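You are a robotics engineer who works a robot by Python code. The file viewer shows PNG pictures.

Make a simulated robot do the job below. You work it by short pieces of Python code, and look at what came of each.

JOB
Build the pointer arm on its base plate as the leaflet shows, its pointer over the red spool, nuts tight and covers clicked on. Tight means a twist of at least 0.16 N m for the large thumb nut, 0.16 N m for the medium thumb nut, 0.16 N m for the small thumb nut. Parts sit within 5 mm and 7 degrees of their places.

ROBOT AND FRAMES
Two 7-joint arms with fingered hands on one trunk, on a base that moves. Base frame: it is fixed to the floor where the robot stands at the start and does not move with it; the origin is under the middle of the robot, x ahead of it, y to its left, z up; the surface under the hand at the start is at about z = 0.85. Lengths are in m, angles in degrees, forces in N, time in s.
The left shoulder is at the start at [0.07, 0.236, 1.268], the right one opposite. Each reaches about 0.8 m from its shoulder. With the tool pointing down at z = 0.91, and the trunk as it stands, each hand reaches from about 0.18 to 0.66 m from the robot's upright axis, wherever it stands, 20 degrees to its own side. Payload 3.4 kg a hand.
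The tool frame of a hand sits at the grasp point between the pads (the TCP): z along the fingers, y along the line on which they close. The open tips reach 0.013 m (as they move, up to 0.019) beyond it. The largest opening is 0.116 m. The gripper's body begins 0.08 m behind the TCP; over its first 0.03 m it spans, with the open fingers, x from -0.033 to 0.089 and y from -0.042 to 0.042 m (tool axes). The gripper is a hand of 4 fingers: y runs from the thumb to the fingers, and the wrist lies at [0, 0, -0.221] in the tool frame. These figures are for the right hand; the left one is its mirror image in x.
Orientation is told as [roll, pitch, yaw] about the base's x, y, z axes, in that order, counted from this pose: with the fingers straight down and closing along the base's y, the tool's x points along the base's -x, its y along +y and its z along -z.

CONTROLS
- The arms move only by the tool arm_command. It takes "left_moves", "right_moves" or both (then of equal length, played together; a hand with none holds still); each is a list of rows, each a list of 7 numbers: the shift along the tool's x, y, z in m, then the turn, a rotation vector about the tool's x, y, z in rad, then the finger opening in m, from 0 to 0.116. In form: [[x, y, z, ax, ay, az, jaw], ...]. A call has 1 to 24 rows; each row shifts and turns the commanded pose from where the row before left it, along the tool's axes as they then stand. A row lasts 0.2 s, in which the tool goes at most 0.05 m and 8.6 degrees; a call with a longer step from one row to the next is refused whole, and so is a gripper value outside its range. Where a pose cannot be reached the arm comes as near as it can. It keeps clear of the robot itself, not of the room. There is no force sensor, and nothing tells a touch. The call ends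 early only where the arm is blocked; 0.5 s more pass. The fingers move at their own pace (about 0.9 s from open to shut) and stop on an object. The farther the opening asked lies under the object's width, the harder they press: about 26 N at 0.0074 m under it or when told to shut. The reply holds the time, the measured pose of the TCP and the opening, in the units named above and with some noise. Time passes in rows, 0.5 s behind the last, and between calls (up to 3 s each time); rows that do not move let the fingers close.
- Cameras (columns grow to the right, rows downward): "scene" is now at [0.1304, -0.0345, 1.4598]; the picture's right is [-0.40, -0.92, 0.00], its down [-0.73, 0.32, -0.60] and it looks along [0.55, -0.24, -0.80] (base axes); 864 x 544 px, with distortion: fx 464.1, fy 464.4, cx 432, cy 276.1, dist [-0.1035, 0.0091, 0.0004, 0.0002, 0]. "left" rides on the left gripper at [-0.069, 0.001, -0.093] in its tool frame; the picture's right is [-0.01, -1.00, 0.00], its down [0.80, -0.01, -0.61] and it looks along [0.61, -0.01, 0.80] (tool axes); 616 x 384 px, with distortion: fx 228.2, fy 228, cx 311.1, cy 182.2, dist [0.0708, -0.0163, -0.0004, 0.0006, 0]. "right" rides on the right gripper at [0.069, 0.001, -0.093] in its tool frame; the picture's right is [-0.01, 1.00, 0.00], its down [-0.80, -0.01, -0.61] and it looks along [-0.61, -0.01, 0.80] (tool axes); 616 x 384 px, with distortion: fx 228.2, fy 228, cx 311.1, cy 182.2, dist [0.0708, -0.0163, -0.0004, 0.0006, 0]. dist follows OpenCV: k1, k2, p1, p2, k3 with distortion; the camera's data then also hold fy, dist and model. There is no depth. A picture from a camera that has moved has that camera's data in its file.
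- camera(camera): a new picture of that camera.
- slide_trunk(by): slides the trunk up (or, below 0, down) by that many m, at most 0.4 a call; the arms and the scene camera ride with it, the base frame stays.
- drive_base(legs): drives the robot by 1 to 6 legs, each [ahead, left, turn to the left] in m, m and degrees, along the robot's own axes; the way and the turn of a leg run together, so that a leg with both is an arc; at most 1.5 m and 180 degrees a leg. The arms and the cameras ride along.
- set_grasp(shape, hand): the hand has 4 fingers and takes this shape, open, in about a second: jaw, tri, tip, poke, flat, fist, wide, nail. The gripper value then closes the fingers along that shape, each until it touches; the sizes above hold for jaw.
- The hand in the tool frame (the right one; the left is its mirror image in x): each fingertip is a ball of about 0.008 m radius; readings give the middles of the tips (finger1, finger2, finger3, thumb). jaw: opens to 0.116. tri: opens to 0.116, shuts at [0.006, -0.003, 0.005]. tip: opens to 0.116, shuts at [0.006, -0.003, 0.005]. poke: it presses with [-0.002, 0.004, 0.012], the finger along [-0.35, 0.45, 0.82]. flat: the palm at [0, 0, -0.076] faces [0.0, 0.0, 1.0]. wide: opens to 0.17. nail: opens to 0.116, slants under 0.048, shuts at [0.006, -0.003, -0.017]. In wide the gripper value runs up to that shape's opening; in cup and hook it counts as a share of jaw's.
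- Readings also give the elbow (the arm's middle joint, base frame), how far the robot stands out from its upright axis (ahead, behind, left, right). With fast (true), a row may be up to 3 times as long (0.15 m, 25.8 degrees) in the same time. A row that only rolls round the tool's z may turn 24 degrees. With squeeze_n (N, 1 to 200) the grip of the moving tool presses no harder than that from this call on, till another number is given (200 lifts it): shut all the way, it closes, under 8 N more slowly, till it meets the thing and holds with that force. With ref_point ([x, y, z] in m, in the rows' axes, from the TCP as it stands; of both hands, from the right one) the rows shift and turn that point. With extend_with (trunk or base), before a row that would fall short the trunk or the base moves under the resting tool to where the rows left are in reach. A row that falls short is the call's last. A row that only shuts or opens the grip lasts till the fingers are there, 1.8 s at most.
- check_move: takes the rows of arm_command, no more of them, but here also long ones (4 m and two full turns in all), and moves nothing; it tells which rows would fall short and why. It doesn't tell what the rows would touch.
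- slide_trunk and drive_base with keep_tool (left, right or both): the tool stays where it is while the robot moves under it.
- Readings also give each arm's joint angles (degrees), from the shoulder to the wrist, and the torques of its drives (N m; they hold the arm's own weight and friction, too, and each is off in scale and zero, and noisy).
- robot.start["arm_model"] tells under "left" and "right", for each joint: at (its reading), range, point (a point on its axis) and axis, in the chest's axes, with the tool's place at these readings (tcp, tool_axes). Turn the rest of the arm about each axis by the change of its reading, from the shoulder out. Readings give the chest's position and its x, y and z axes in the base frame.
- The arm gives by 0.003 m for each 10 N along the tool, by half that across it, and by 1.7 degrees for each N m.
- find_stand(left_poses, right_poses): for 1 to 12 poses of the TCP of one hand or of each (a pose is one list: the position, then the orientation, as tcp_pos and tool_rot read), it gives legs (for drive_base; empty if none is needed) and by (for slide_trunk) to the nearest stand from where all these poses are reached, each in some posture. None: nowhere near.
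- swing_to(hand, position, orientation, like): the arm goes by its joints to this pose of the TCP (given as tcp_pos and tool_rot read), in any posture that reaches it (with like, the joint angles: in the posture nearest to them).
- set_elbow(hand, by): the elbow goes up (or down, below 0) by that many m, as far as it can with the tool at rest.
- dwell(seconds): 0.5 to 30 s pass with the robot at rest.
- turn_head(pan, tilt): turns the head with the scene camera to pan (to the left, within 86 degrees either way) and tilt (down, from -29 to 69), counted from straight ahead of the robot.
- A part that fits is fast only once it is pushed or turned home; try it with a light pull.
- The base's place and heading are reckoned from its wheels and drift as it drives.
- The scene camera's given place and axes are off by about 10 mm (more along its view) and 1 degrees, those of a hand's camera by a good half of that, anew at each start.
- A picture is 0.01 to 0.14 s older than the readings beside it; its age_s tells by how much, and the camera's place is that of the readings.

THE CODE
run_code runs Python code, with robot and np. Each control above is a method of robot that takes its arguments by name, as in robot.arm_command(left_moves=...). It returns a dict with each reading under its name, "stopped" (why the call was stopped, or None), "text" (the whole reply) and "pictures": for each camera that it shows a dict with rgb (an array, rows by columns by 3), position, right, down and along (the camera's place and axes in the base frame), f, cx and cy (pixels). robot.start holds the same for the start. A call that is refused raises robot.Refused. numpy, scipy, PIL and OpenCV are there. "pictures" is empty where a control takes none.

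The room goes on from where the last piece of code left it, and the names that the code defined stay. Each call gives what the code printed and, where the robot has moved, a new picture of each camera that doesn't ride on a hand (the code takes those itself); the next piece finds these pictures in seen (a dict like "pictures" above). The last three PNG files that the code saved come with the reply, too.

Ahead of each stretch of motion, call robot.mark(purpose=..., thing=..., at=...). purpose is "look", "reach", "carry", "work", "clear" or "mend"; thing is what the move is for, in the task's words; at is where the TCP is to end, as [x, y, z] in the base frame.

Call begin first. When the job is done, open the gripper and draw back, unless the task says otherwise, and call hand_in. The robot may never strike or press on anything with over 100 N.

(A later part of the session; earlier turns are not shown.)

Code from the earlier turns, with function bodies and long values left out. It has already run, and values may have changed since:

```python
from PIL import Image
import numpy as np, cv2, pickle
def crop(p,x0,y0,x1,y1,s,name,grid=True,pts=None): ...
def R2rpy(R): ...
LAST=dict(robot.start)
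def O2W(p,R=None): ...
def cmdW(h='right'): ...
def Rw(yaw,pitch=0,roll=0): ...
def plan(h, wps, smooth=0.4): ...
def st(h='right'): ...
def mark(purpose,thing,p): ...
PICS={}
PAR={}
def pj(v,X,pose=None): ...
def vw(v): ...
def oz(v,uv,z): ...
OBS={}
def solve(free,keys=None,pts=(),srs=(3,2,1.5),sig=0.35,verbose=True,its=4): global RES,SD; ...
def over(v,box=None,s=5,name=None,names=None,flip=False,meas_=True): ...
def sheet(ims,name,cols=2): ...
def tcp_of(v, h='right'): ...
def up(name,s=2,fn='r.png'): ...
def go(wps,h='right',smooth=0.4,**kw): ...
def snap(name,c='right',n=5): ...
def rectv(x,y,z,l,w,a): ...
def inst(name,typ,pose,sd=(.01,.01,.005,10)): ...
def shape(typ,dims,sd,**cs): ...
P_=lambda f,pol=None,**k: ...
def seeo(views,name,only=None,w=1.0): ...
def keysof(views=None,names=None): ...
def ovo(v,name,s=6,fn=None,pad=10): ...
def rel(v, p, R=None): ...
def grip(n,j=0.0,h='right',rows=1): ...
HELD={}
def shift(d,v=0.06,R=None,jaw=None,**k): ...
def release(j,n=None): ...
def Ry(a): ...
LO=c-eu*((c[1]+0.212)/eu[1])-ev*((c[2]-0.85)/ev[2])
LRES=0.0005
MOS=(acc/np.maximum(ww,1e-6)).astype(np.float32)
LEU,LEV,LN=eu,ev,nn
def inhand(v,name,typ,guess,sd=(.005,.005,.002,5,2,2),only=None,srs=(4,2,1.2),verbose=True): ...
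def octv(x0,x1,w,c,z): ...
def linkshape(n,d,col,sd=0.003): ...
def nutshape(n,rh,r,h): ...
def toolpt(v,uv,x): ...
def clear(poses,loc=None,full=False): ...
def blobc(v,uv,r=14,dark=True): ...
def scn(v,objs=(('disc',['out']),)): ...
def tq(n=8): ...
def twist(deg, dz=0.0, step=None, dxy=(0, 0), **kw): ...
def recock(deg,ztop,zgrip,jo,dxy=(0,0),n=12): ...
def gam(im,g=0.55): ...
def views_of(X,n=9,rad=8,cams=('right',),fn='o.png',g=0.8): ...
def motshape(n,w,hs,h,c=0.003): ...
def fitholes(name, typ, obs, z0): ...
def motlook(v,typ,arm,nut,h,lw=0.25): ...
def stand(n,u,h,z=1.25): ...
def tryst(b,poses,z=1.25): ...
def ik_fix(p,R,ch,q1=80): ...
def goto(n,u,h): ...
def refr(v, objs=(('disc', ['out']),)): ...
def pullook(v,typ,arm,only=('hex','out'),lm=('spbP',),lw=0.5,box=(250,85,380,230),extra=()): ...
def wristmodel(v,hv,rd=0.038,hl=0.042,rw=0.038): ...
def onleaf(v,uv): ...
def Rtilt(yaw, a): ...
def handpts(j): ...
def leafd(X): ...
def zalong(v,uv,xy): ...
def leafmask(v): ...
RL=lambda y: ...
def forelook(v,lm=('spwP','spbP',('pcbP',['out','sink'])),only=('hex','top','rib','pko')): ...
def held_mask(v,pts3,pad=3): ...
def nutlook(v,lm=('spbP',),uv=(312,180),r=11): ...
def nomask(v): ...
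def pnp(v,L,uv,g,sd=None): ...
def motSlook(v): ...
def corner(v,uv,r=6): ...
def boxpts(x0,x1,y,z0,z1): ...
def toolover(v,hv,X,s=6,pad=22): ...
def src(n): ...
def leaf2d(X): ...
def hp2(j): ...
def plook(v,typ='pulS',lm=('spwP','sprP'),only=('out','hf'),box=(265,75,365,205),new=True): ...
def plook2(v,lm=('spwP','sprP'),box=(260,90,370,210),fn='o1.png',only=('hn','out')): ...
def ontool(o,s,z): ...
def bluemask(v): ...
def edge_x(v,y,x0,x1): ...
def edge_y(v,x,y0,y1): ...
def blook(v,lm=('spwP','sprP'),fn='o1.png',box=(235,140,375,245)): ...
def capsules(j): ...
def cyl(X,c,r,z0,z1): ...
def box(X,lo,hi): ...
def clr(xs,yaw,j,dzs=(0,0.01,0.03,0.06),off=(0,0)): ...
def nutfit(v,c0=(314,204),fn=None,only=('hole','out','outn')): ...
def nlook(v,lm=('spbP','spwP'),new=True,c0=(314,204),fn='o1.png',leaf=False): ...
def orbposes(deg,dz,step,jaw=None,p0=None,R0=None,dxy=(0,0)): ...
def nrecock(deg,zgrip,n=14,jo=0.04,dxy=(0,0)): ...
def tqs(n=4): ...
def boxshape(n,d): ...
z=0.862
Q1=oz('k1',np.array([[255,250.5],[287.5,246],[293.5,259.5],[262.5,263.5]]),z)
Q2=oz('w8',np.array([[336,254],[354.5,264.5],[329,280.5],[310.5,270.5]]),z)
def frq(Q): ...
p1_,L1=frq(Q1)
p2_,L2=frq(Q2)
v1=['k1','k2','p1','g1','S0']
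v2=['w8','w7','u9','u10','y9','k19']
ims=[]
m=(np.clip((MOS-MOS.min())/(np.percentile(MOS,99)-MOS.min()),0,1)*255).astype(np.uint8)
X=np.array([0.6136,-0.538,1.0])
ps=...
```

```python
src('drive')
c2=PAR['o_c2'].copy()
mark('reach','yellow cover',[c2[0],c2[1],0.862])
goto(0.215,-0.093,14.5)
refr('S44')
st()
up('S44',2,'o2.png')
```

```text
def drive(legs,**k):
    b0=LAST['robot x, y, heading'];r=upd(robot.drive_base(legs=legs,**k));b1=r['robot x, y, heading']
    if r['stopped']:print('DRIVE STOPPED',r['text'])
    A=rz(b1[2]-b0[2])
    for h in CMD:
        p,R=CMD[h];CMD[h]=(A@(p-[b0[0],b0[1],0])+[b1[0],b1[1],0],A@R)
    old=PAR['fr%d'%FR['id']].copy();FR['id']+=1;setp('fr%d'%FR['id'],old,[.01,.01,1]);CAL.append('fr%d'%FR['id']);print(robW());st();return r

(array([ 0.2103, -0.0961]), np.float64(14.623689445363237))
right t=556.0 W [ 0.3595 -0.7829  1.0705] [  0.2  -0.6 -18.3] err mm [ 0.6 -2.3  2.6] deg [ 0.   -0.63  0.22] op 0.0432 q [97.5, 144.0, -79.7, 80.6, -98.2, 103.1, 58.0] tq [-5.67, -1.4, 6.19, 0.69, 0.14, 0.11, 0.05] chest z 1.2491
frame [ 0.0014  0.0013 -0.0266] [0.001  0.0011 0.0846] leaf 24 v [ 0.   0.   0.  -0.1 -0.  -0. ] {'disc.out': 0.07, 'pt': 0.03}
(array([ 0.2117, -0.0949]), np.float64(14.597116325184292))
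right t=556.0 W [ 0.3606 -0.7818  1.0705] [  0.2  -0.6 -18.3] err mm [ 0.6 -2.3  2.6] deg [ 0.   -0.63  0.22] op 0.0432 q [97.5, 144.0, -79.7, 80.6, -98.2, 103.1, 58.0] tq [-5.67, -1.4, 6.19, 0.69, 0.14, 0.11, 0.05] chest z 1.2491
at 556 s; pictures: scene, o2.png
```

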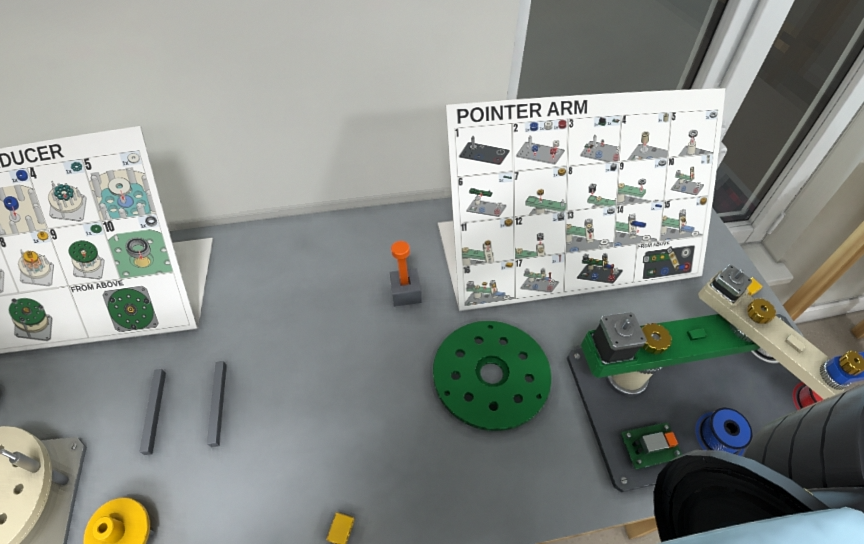

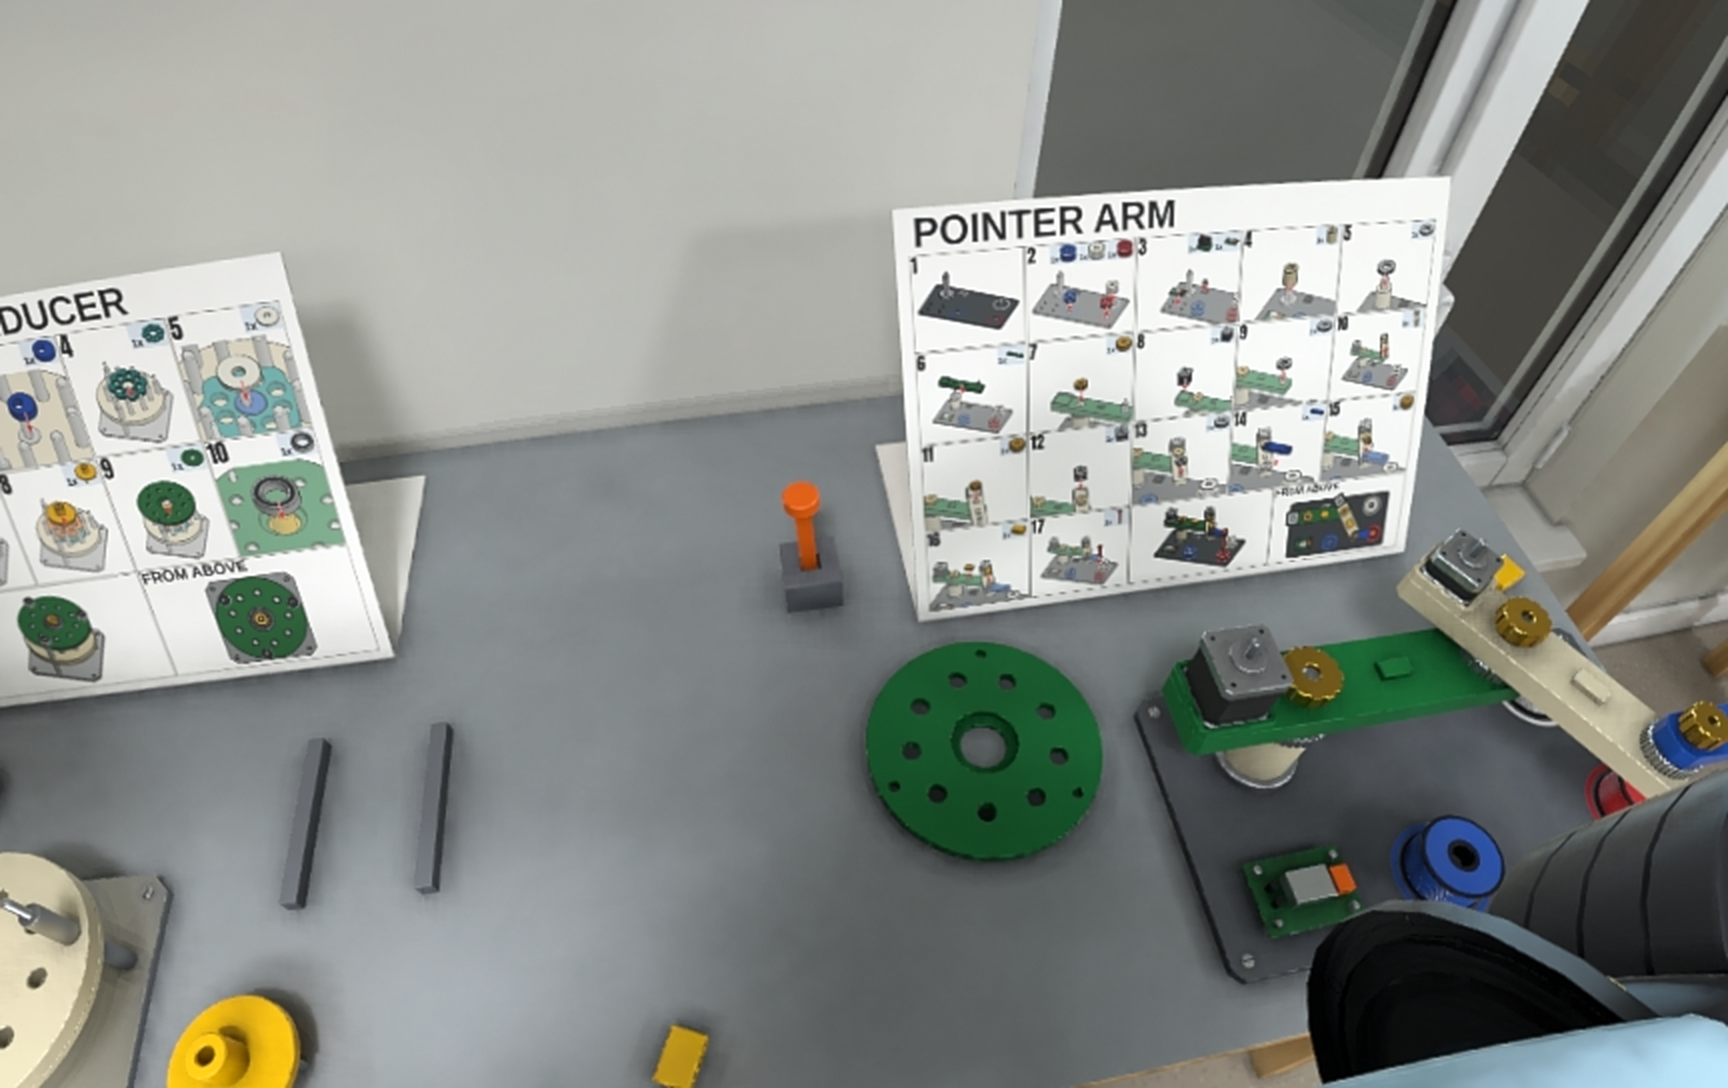

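```python
Rc2=Rw(c2[3]+180)
wps=[((0.58,-0.75,1.06),Rw(50),0.036,0.2),((c2[0]-0.01,c2[1]-0.012,0.99),Rw(95),0.031,0.2),((c2[0],c2[1],0.93),Rc2,0.031,0.18),((c2[0],c2[1],0.89),Rc2,0.031,0.12)]
P=plan('right',wps,0.4);print(len(P));clear(P,full=True)
go(wps)
print('elbow',O2W(np.array(LAST['right_elbow'])) if 'O2W' in globals() else LAST['right_elbow'])
v='c_1';snap(v);scn('S45');up(v,2,'o1.png')
```

```text
20
leaf [0.399 0.384 0.364 0.345 0.326 0.308 0.287 0.262 0.238 0.214 0.191 0.169 0.148 0.128 0.108 0.088 0.07  0.056 0.049 0.046]
wall [0.554 0.536 0.512 0.486 0.46  0.436 0.412 0.39  0.364 0.34  0.322 0.306 0.292 0.278 0.265 0.251 0.243 0.24  0.24  0.24 ]
low [1.062 1.061 1.06  1.059 1.058 1.057 1.056 1.056 1.054 1.049 1.038 1.026 1.014 1.002 0.988 0.964 0.934 0.907 0.89  0.884]
right t=560.4 W [ 0.6856 -0.7069  0.8968] [ -0.3   0.1 109.2] err mm [1.3 0.1 6.8] deg [ 0.   -0.32  0.13] op 0.0315 q [79.5, 88.6, -109.5, 52.6, -70.7, 66.0, -44.7] tq [4.19, 1.83, 4.11, -2.17, 0.12, -0.03, 0.08] chest z 1.2465
elbow [ 0.4424 -0.5597  1.2296]
at 560 s; pictures: scene, o1.png
```

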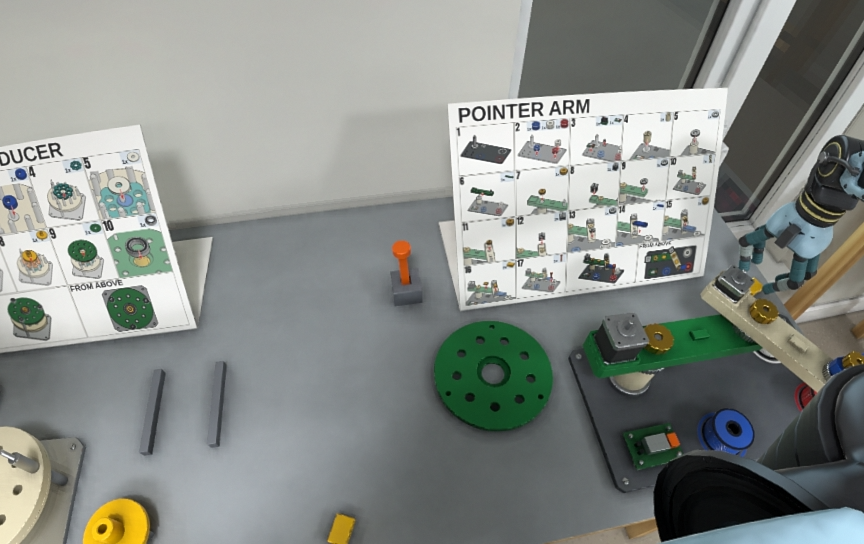

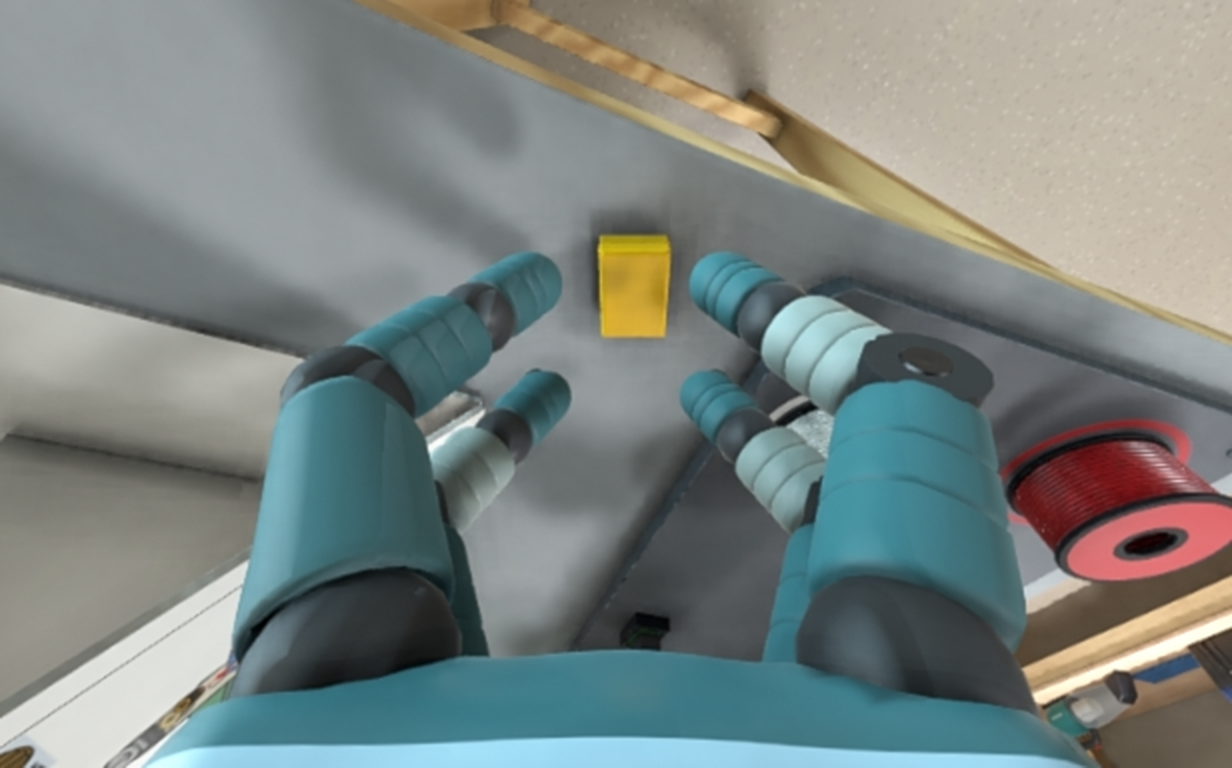

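```python
def covfit(v,name,guess,sd=(.004,.004,.002,3),only=('top','topn','bot'),srs=(3,2,1.5),typ='cov2'):
    for k in keysof(None,[name]):del OBS[k]
    inst(name,typ,guess,sd);ks=seeo(v,name,only);solve(['o_'+name],keys=ks,srs=srs,verbose=False)
    t,R=tcp_of(v);o=PAR['o_'+name];l=R.T@(o[:3]-t);print(v,name,o.round(4),'sd',SD['o_'+name].round(4),'tool',(l*1000).round(1),'tcp',t,R2rpy(R).round(1));return l
v='c_1';Q=oz(v,np.array([[299.5,124.5],[335,124.5],[332.5,168.3],[301,168.3]]),0.8602);g,L=frq(Q);print(g,L)
g[3]=(g[3]+71+90)%180-90-71
covfit(v,'cA',g);a=ovo(v,'cA',10)
cA=PAR['o_cA'].copy();Rg=Rw(cA[3]+180)
p,Ra=rel(v,cA[:3]+[0,0,0.0045],Rg)
go([(p+[0,0,0.012],Ra,0.03,0.07),(p,Ra,0.03,0.04)],smooth=0.2)
v='c_2';snap(v);covfit(v,'cA2',cA,srs=(5,3,2,1.5))
sheet([a,over(v,(250,110,380,220),7)],'o2.png')
```

```text
[np.float64(0.6853063451448689), np.float64(-0.7051762127386001), np.float64(0.8602), np.float64(109.7997769347306)] [np.float64(0.03176091006354622), np.float64(0.021505226467932022)]
c_1 cA [  0.6856  -0.7049   0.8599 -70.8077] sd [0.0001 0.0002 0.0004 0.3502] tool [-0.9  2.  35. ] tcp [ 0.6875 -0.705   0.8949] [ -0.3   0.3 109.3]
right t=561.8 W [ 0.6839 -0.7078  0.8655] [ -0.2   0.  109.2] err mm [ 1.5 -0.9  6.1] deg [-0.08 -0.57  0.28] op 0.03 q [73.6, 84.3, -112.2, 47.7, -62.8, 61.2, -48.1] tq [4.57, 3.3, 3.63, -2.84, 0.17, 0.05, 0.06] chest z 1.2465
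c_2 cA2 [  0.6848  -0.7055   0.8621 -70.7323] sd [0.0001 0.0002 0.0003 0.371 ] tool [-0.4  0.2  3.4] tcp [ 0.6851 -0.7058  0.8655] [ -0.2   0.1 109.3]
at 562 s; pictures: scene, o2.png
```

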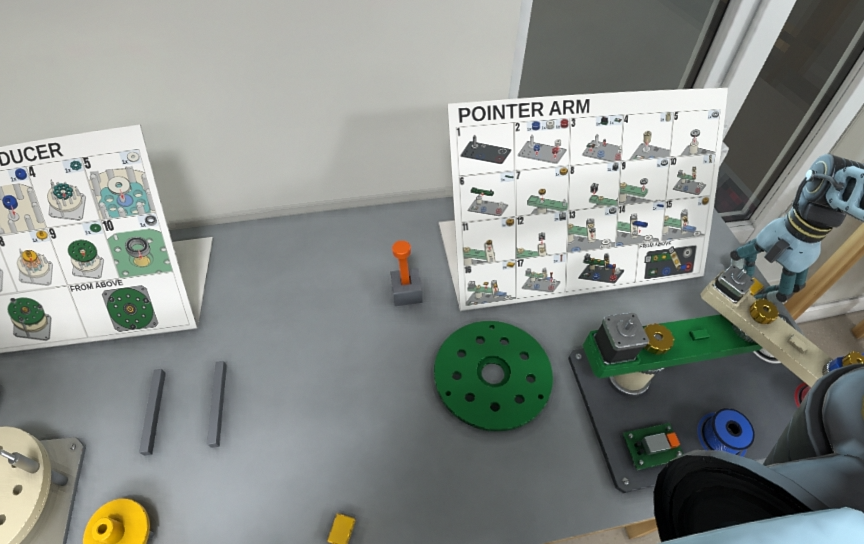

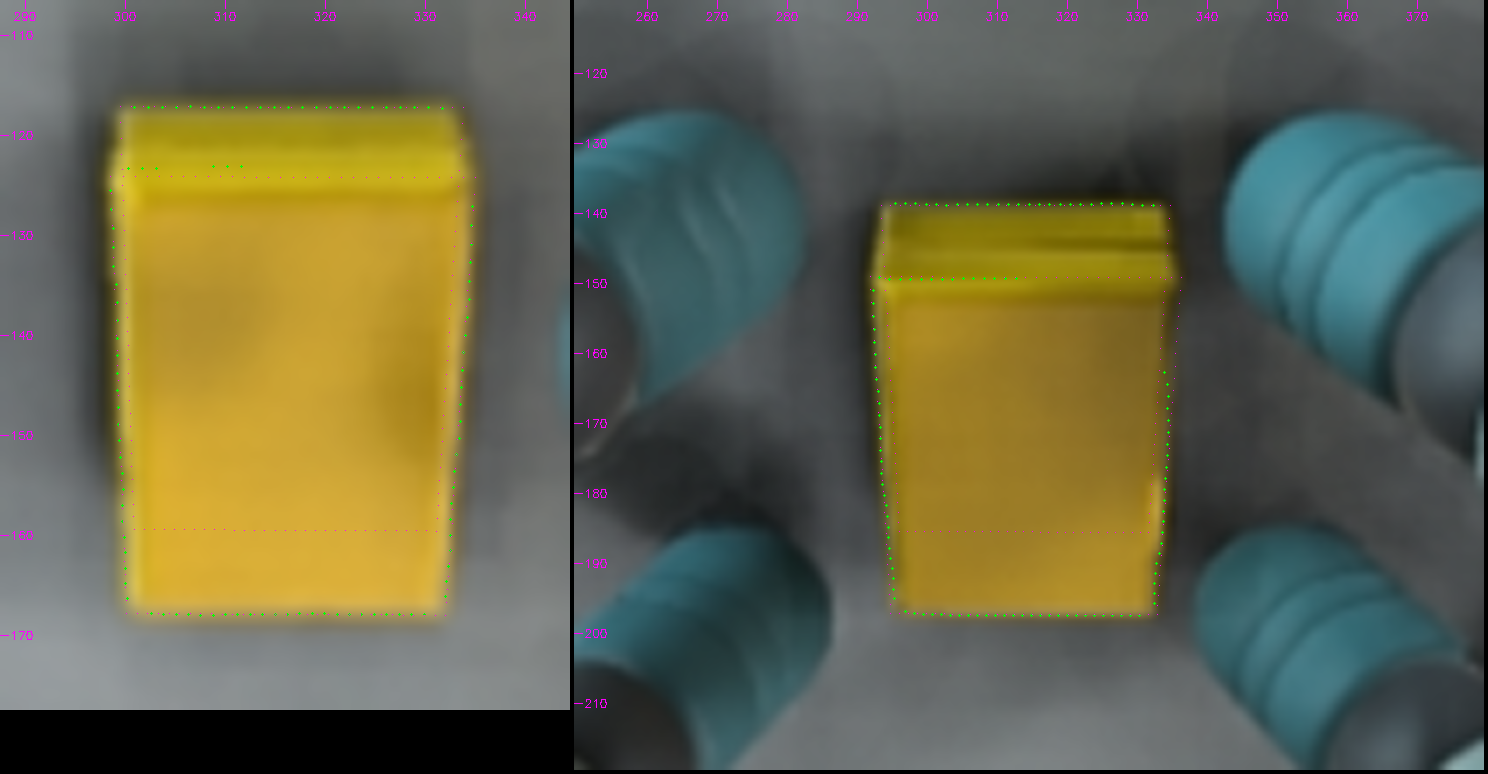

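```python
t,R=tcp_of('c_2')
shift(R@np.array([-0.0007,0.0002,0])+[0,0,-0.0025],0.03)
grip(20)
v='c_3';snap(v)
inhand(v,'H','cov2',[*PAR['o_cA2'],0,0],sd=(.003,.003,.002,3,1,1),only=('top','topn','bot'),srs=(4,3,2,1.5))
sheet([over(v,(260,115,370,220),8),crop(PICS[v],260,115,370,220,8,None)],'o1.png')
```

```text
right t=562.7 W [ 0.6841 -0.7069  0.8635] [ -0.2   0.  109.2] err mm [ 2.1 -0.7  6.6] deg [-0.08 -0.57  0.28] op 0.03 q [73.3, 84.1, -112.3, 47.5, -62.5, 60.9, -48.2] tq [4.16, 3.06, 3.39, -2.32, 0.17, 0.12, 0.08] chest z 1.2466
right t=563.7 W [ 0.6843 -0.7076  0.8635] [ -0.2   0.  109.2] err mm [ 2.3 -1.3  6.6] deg [-0.08 -0.57  0.28] op 0.0125 q [73.3, 84.0, -112.3, 47.4, -62.4, 60.9, -48.2] tq [4.61, 3.34, 3.57, -2.99, 0.16, 0.01, 0.1] chest z 1.2465
 tips [[0.0185, 0.0072, 0.001], [-0.0188, 0.008, 0.0003], [-0.0186, -0.0118, 0.0031], [0.0194, -0.0071, 0.0006]]
in hand c_3 tool xyz mm [ 0.39  0.48 -5.39] world [  0.6861  -0.7051   0.8678 -73.273   -0.1407   0.1411] sd [0.0008 0.0029 0.0008 2.6949 0.9989 0.9989] res 0.37
at 564 s; pictures: scene, o1.png
```

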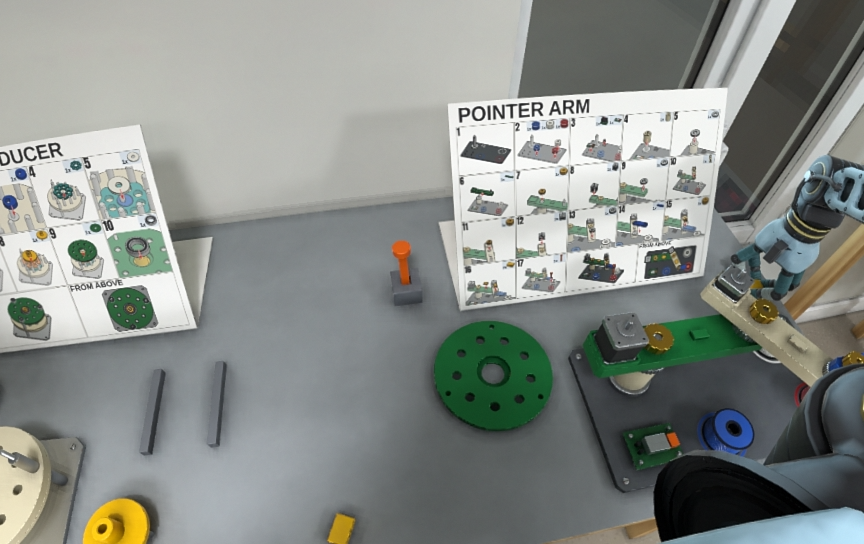

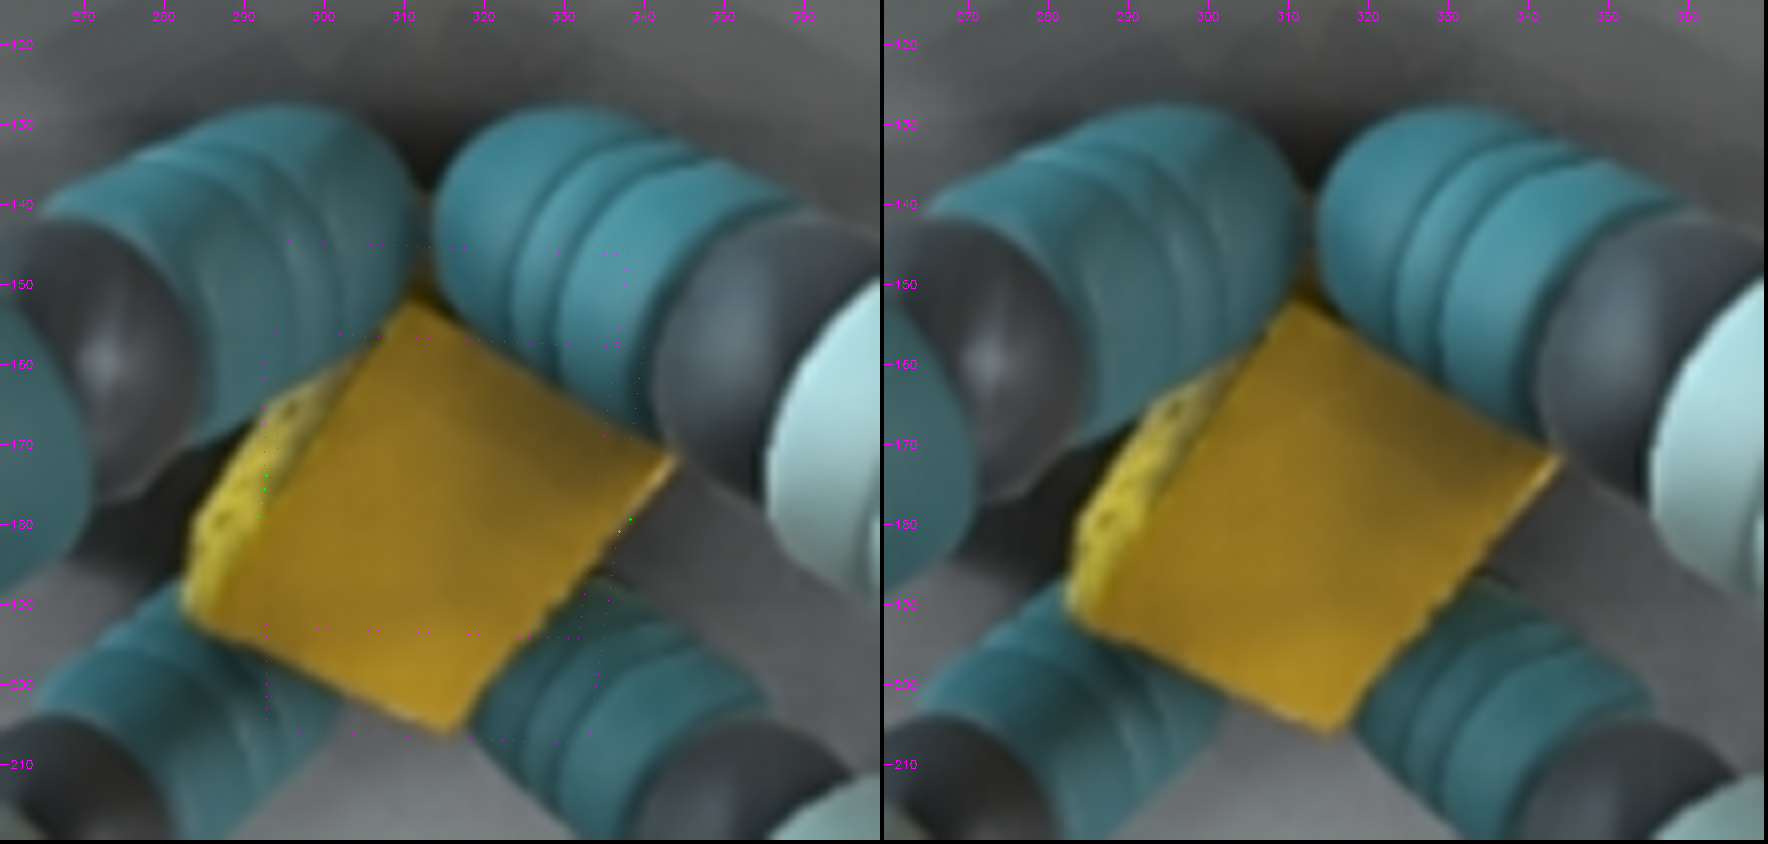

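```python
v='c_3';t,R=tcp_of(v)
for dz in (0.001,-0.001,-0.003):
    Q=oz(v,np.array([[310.5,151.5],[344.7,171.5],[315,206.7],[285,192.5]]),t[2]-dz);print(dz,frq(Q),[round(float(np.linalg.norm(Q[i]-Q[(i+1)%4])),4) for i in range(4)])
Q=oz(v,np.array([[310.5,151.5],[344.7,171.5],[315,206.7],[285,192.5]]),t[2]+0.001);g,L=frq(Q)
nomask(v)
inhand(v,'H','cov2',[*g,0,0],sd=(.003,.003,.003,3,6,6),only=('top','topn','bot'),srs=(2,1.5,1.2))
sheet([over(v,(265,130,360,215),10),gam(crop(PICS[v],265,130,360,215,10,None),0.6)],'o2.png')
print([ (HELD['R'].T@(np.array(f)-HELD['p'])*1000).round(1) for f in LAST['right_fingertips']])
```

```text
0.001 ([np.float64(0.6855455431803364), np.float64(-0.7017220649419298), np.float64(0.861390642436208), np.float64(78.14545215742808)], [np.float64(0.02940049861002767), np.float64(0.02132511142709073)]) [0.0213, 0.0294, 0.02, 0.0299]
-0.001 ([np.float64(0.6860558716254429), np.float64(-0.7031527552964096), np.float64(0.863390642436208), np.float64(78.14545215742824)], [np.float64(0.028800988672478427), np.float64(0.02089026790999721)]) [0.0209, 0.0288, 0.0196, 0.0293]
-0.003 ([np.float64(0.6865662000705492), np.float64(-0.7045834456508894), np.float64(0.865390642436208), np.float64(78.14545215742808)], [np.float64(0.028201478734928984), np.float64(0.020455424392903713)]) [0.0205, 0.0282, 0.0192, 0.0286]
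in hand c_3 tool xyz mm [-4.09 -0.02  2.89] world [ 0.6851 -0.7007  0.8595 77.3312 -1.3205 -1.6396] sd [0.0002 0.0003 0.0004 0.5123 0.9787 0.8459] res 0.2
[array([-23. ,  -5.9,   1.4]), array([ 8.2, 14.5,  3.2]), array([18.5, -2.3,  0. ]), array([-16.2, -18.5,   1.5])]
at 564 s; pictures: o2.png
```

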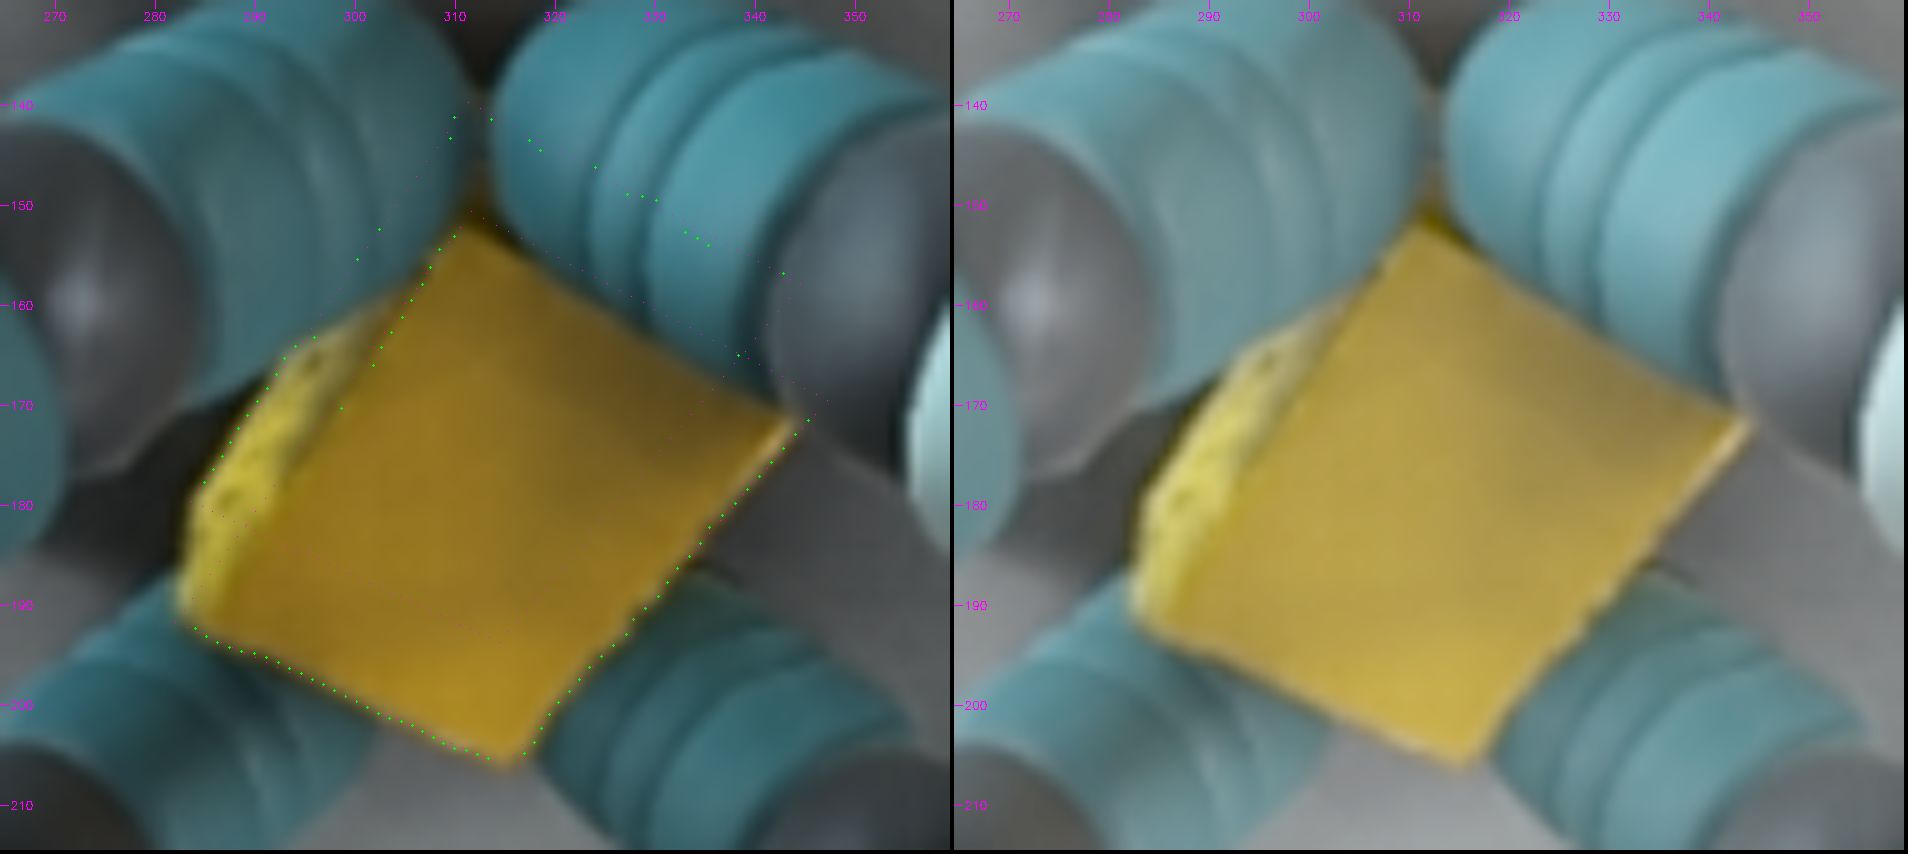

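```python
mark('carry','yellow cover',[0.524,-0.588,0.996])
shift([0,0,0.012],0.04)
v='c_4';snap(v);print(LAST['right_fingertips'])
sheet([gam(crop(PICS[v],255,115,370,220,8,None),0.7) for v in ('c_3','c_4')],'o1.png')
```

```text
right t=565.2 W [ 0.6836 -0.7071  0.8747] [ -0.2   0.  109.2] err mm [ 1.7 -0.8  5.8] deg [-0.08 -0.57  0.28] op 0.0108 q [75.2, 85.8, -111.1, 49.4, -65.4, 62.6, -47.0] tq [5.16, 3.8, 4.01, -2.65, 0.09, 0.04, 0.08] chest z 1.2465
[[0.019, 0.0051, 0.0012], [-0.0191, 0.0049, 0.0011], [-0.0203, -0.0095, 0.0016], [0.0188, -0.0057, 0.0016]]
at 565 s; pictures: scene, o1.png
```

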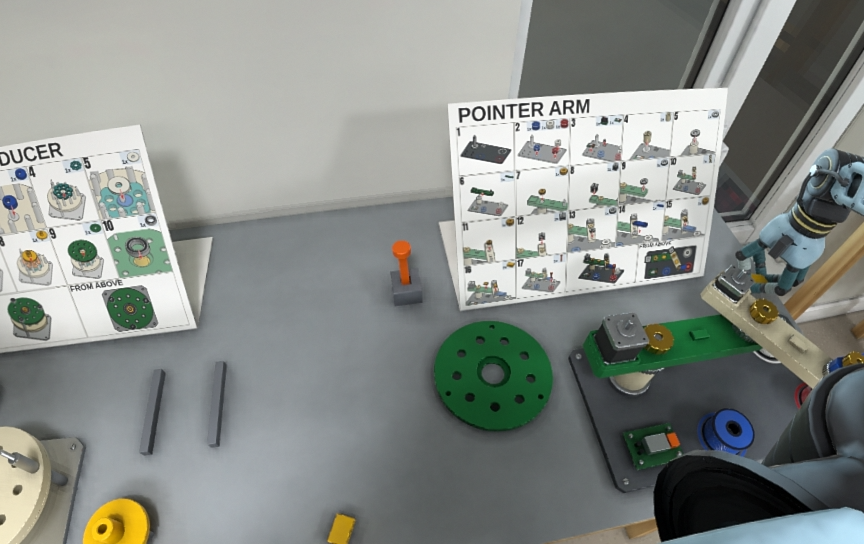

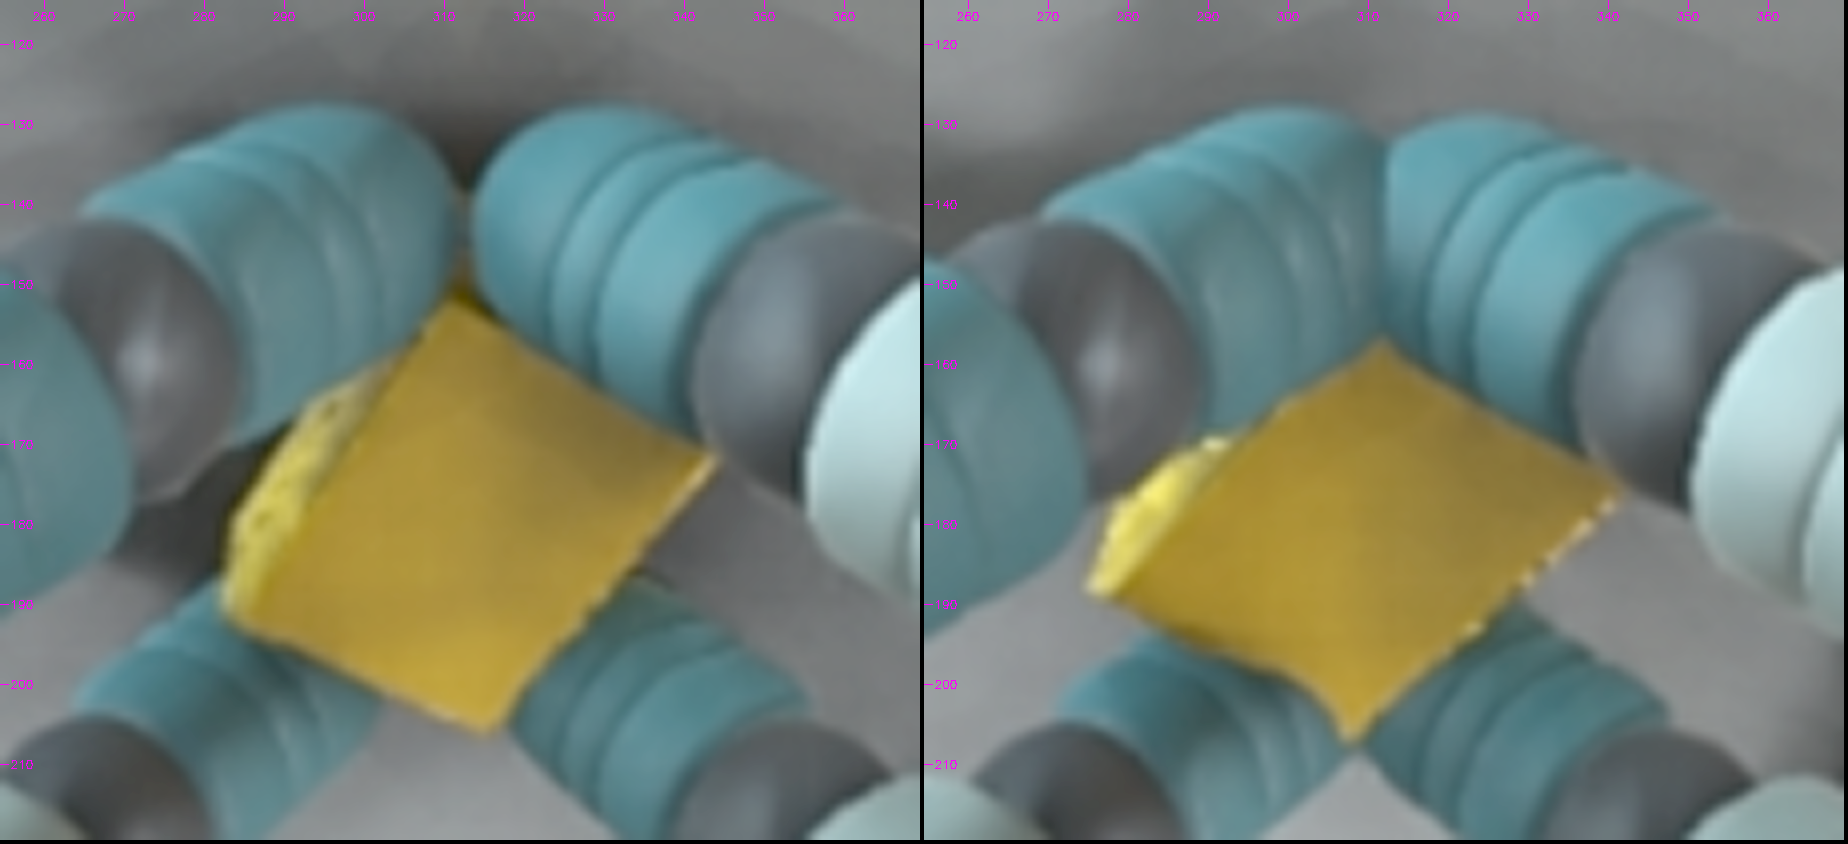

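```python
mark('mend','yellow cover',cmdW()[0]-[0,0,0.006])
shift([0,0,-0.0105],0.04)
release(0.046)
shift([0,0,0.016],0.06)
v='c_5';snap(v);st()
gam_=gam(crop(PICS[v],240,90,390,230,7,None),0.8);Image.fromarray(gam_).save('o2.png')
```

```text
right t=566.2 W [ 0.6844 -0.7078  0.865 ] [ -0.2   0.  109.2] err mm [ 2.5 -1.5  6.6] deg [-0.08 -0.57  0.28] op 0.0106 q [73.1, 84.3, -111.8, 47.6, -62.7, 61.2, -48.1] tq [4.55, 3.25, 3.41, -3.03, 0.15, -0.03, 0.06] chest z 1.2465
right t=568.6 W [ 0.6834 -0.7069  0.8805] [ -0.2   0.  109.2] err mm [ 1.4 -0.7  6.1] deg [-0.08 -0.57  0.28] op 0.0469 q [75.8, 86.8, -109.9, 50.5, -67.1, 63.6, -46.2] tq [4.87, 2.7, 4.25, -2.53, 0.16, 0.12, 0.06] chest z 1.2465
right t=568.6 W [ 0.6834 -0.7069  0.8805] [ -0.2   0.  109.2] err mm [ 1.4 -0.7  6.1] deg [-0.08 -0.57  0.28] op 0.0469 q [75.8, 86.8, -109.9, 50.5, -67.1, 63.6, -46.2] tq [4.87, 2.7, 4.25, -2.53, 0.16, 0.12, 0.06] chest z 1.2465
at 569 s; pictures: scene, o2.png
```

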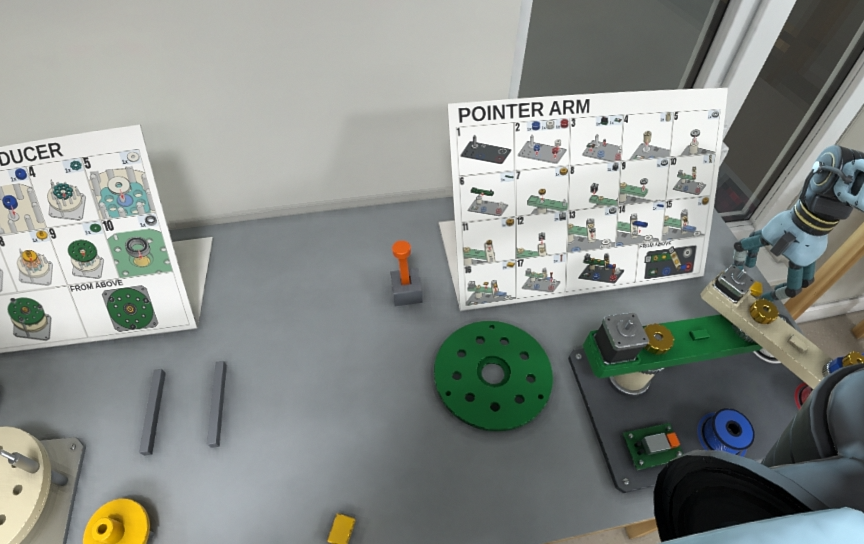

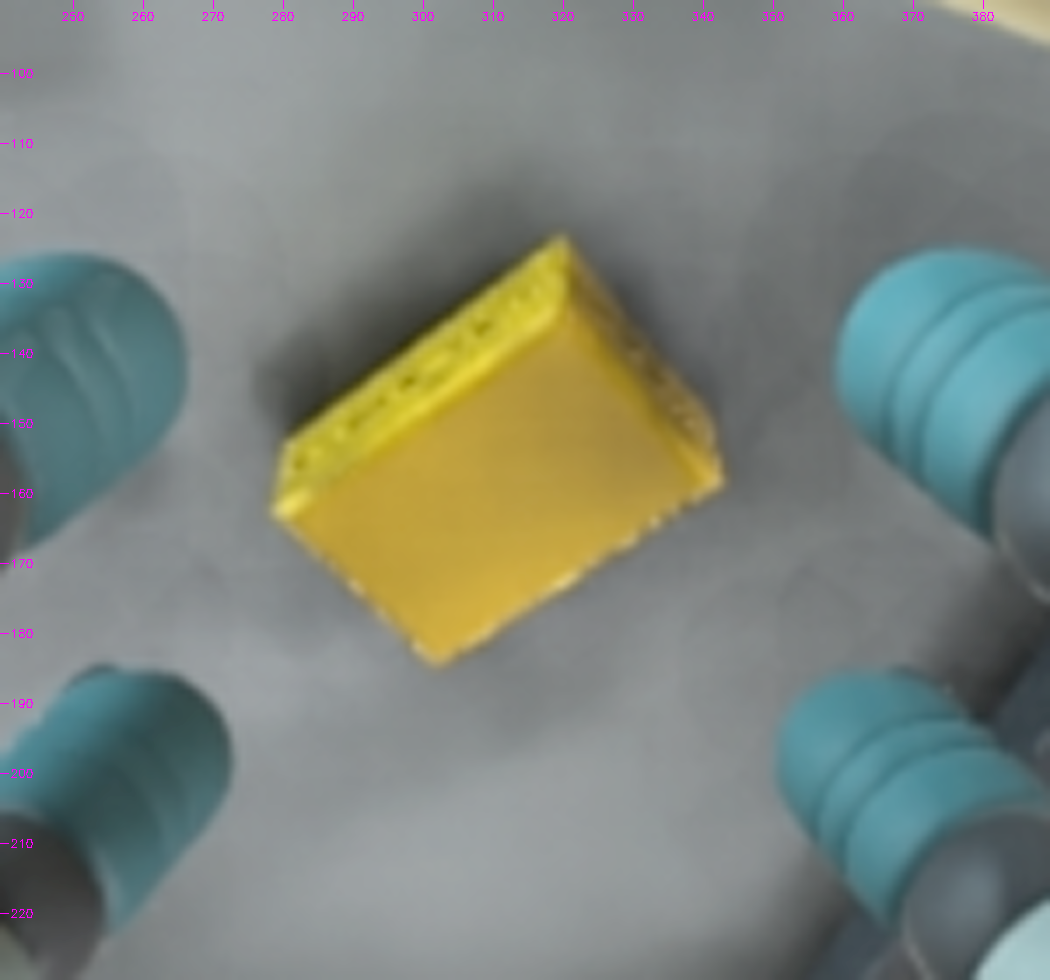

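```python
v='c_5';Q=oz(v,np.array([[320.5,133.5],[343,158.5],[301.5,185],[278,162.5]]),0.8612);g,L=frq(Q);print(g,L)
covfit(v,'cB',g);cB=PAR['o_cB'].copy();a=ovo(v,'cB',9)
yw=(cB[3]+90-150+90)%180-90+150;print('tool yaw',yw)
Rg=Rw(yw);NP=np.array([0.0188,0,0])
p,Ra=rel(v,cB[:3]-Rg@NP+[0,0,0.004],Rg);pc,Rc=cmdW()
wps=[(np.r_[p[:2],pc[2]],Ra,0.044,0.06),(p,Ra,0.044,0.05)]
P=plan('right',wps,0.2);clear(P,full=True)
go(wps,smooth=0.2)
v='c_6';snap(v);covfit(v,'cB2',cB,srs=(5,3,2,1.5))
sheet([a,over(v,(240,100,390,220),7)],'o1.png')
```

```text
[np.float64(0.6863335226215918), np.float64(-0.7041627489095482), np.float64(0.8612), np.float64(57.845867825959004)] [np.float64(0.032088315121790216), np.float64(0.020957259710132133)]
c_5 cB [ 0.6863 -0.7039  0.8607 58.3367] sd [0.0001 0.0002 0.0004 0.3511] tool [-1.2 -2.  19.6] tcp [ 0.6848 -0.7057  0.8802] [ -0.3   0.1 109.3]
tool yaw 148.33666759110605
leaf [0.038 0.04  0.043 0.048 0.045 0.042 0.039 0.037]
wall [0.24  0.243 0.241 0.236 0.232 0.23  0.23  0.23 ]
low [0.868 0.868 0.868 0.868 0.868 0.866 0.857 0.852]
right t=570.9 W [ 0.6704 -0.6945  0.8654] [  0.1  -0.1 148.3] err mm [2.8 0.1 6.5] deg [-0.15 -0.53  0.32] op 0.0443 q [72.5, 89.5, -108.7, 57.2, -68.6, 60.2, -81.6] tq [3.96, 3.58, 4.11, -2.45, 0.15, -0.03, 0.06] chest z 1.2465
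c_6 cB2 [ 0.6858 -0.7039  0.861  58.3798] sd [0.0001 0.0001 0.0003 0.2885] tool [17.7  1.1  4.3] tcp [ 0.6714 -0.6937  0.8653] [  0.1   0.1 148.3]
at 571 s; pictures: scene, o1.png
```

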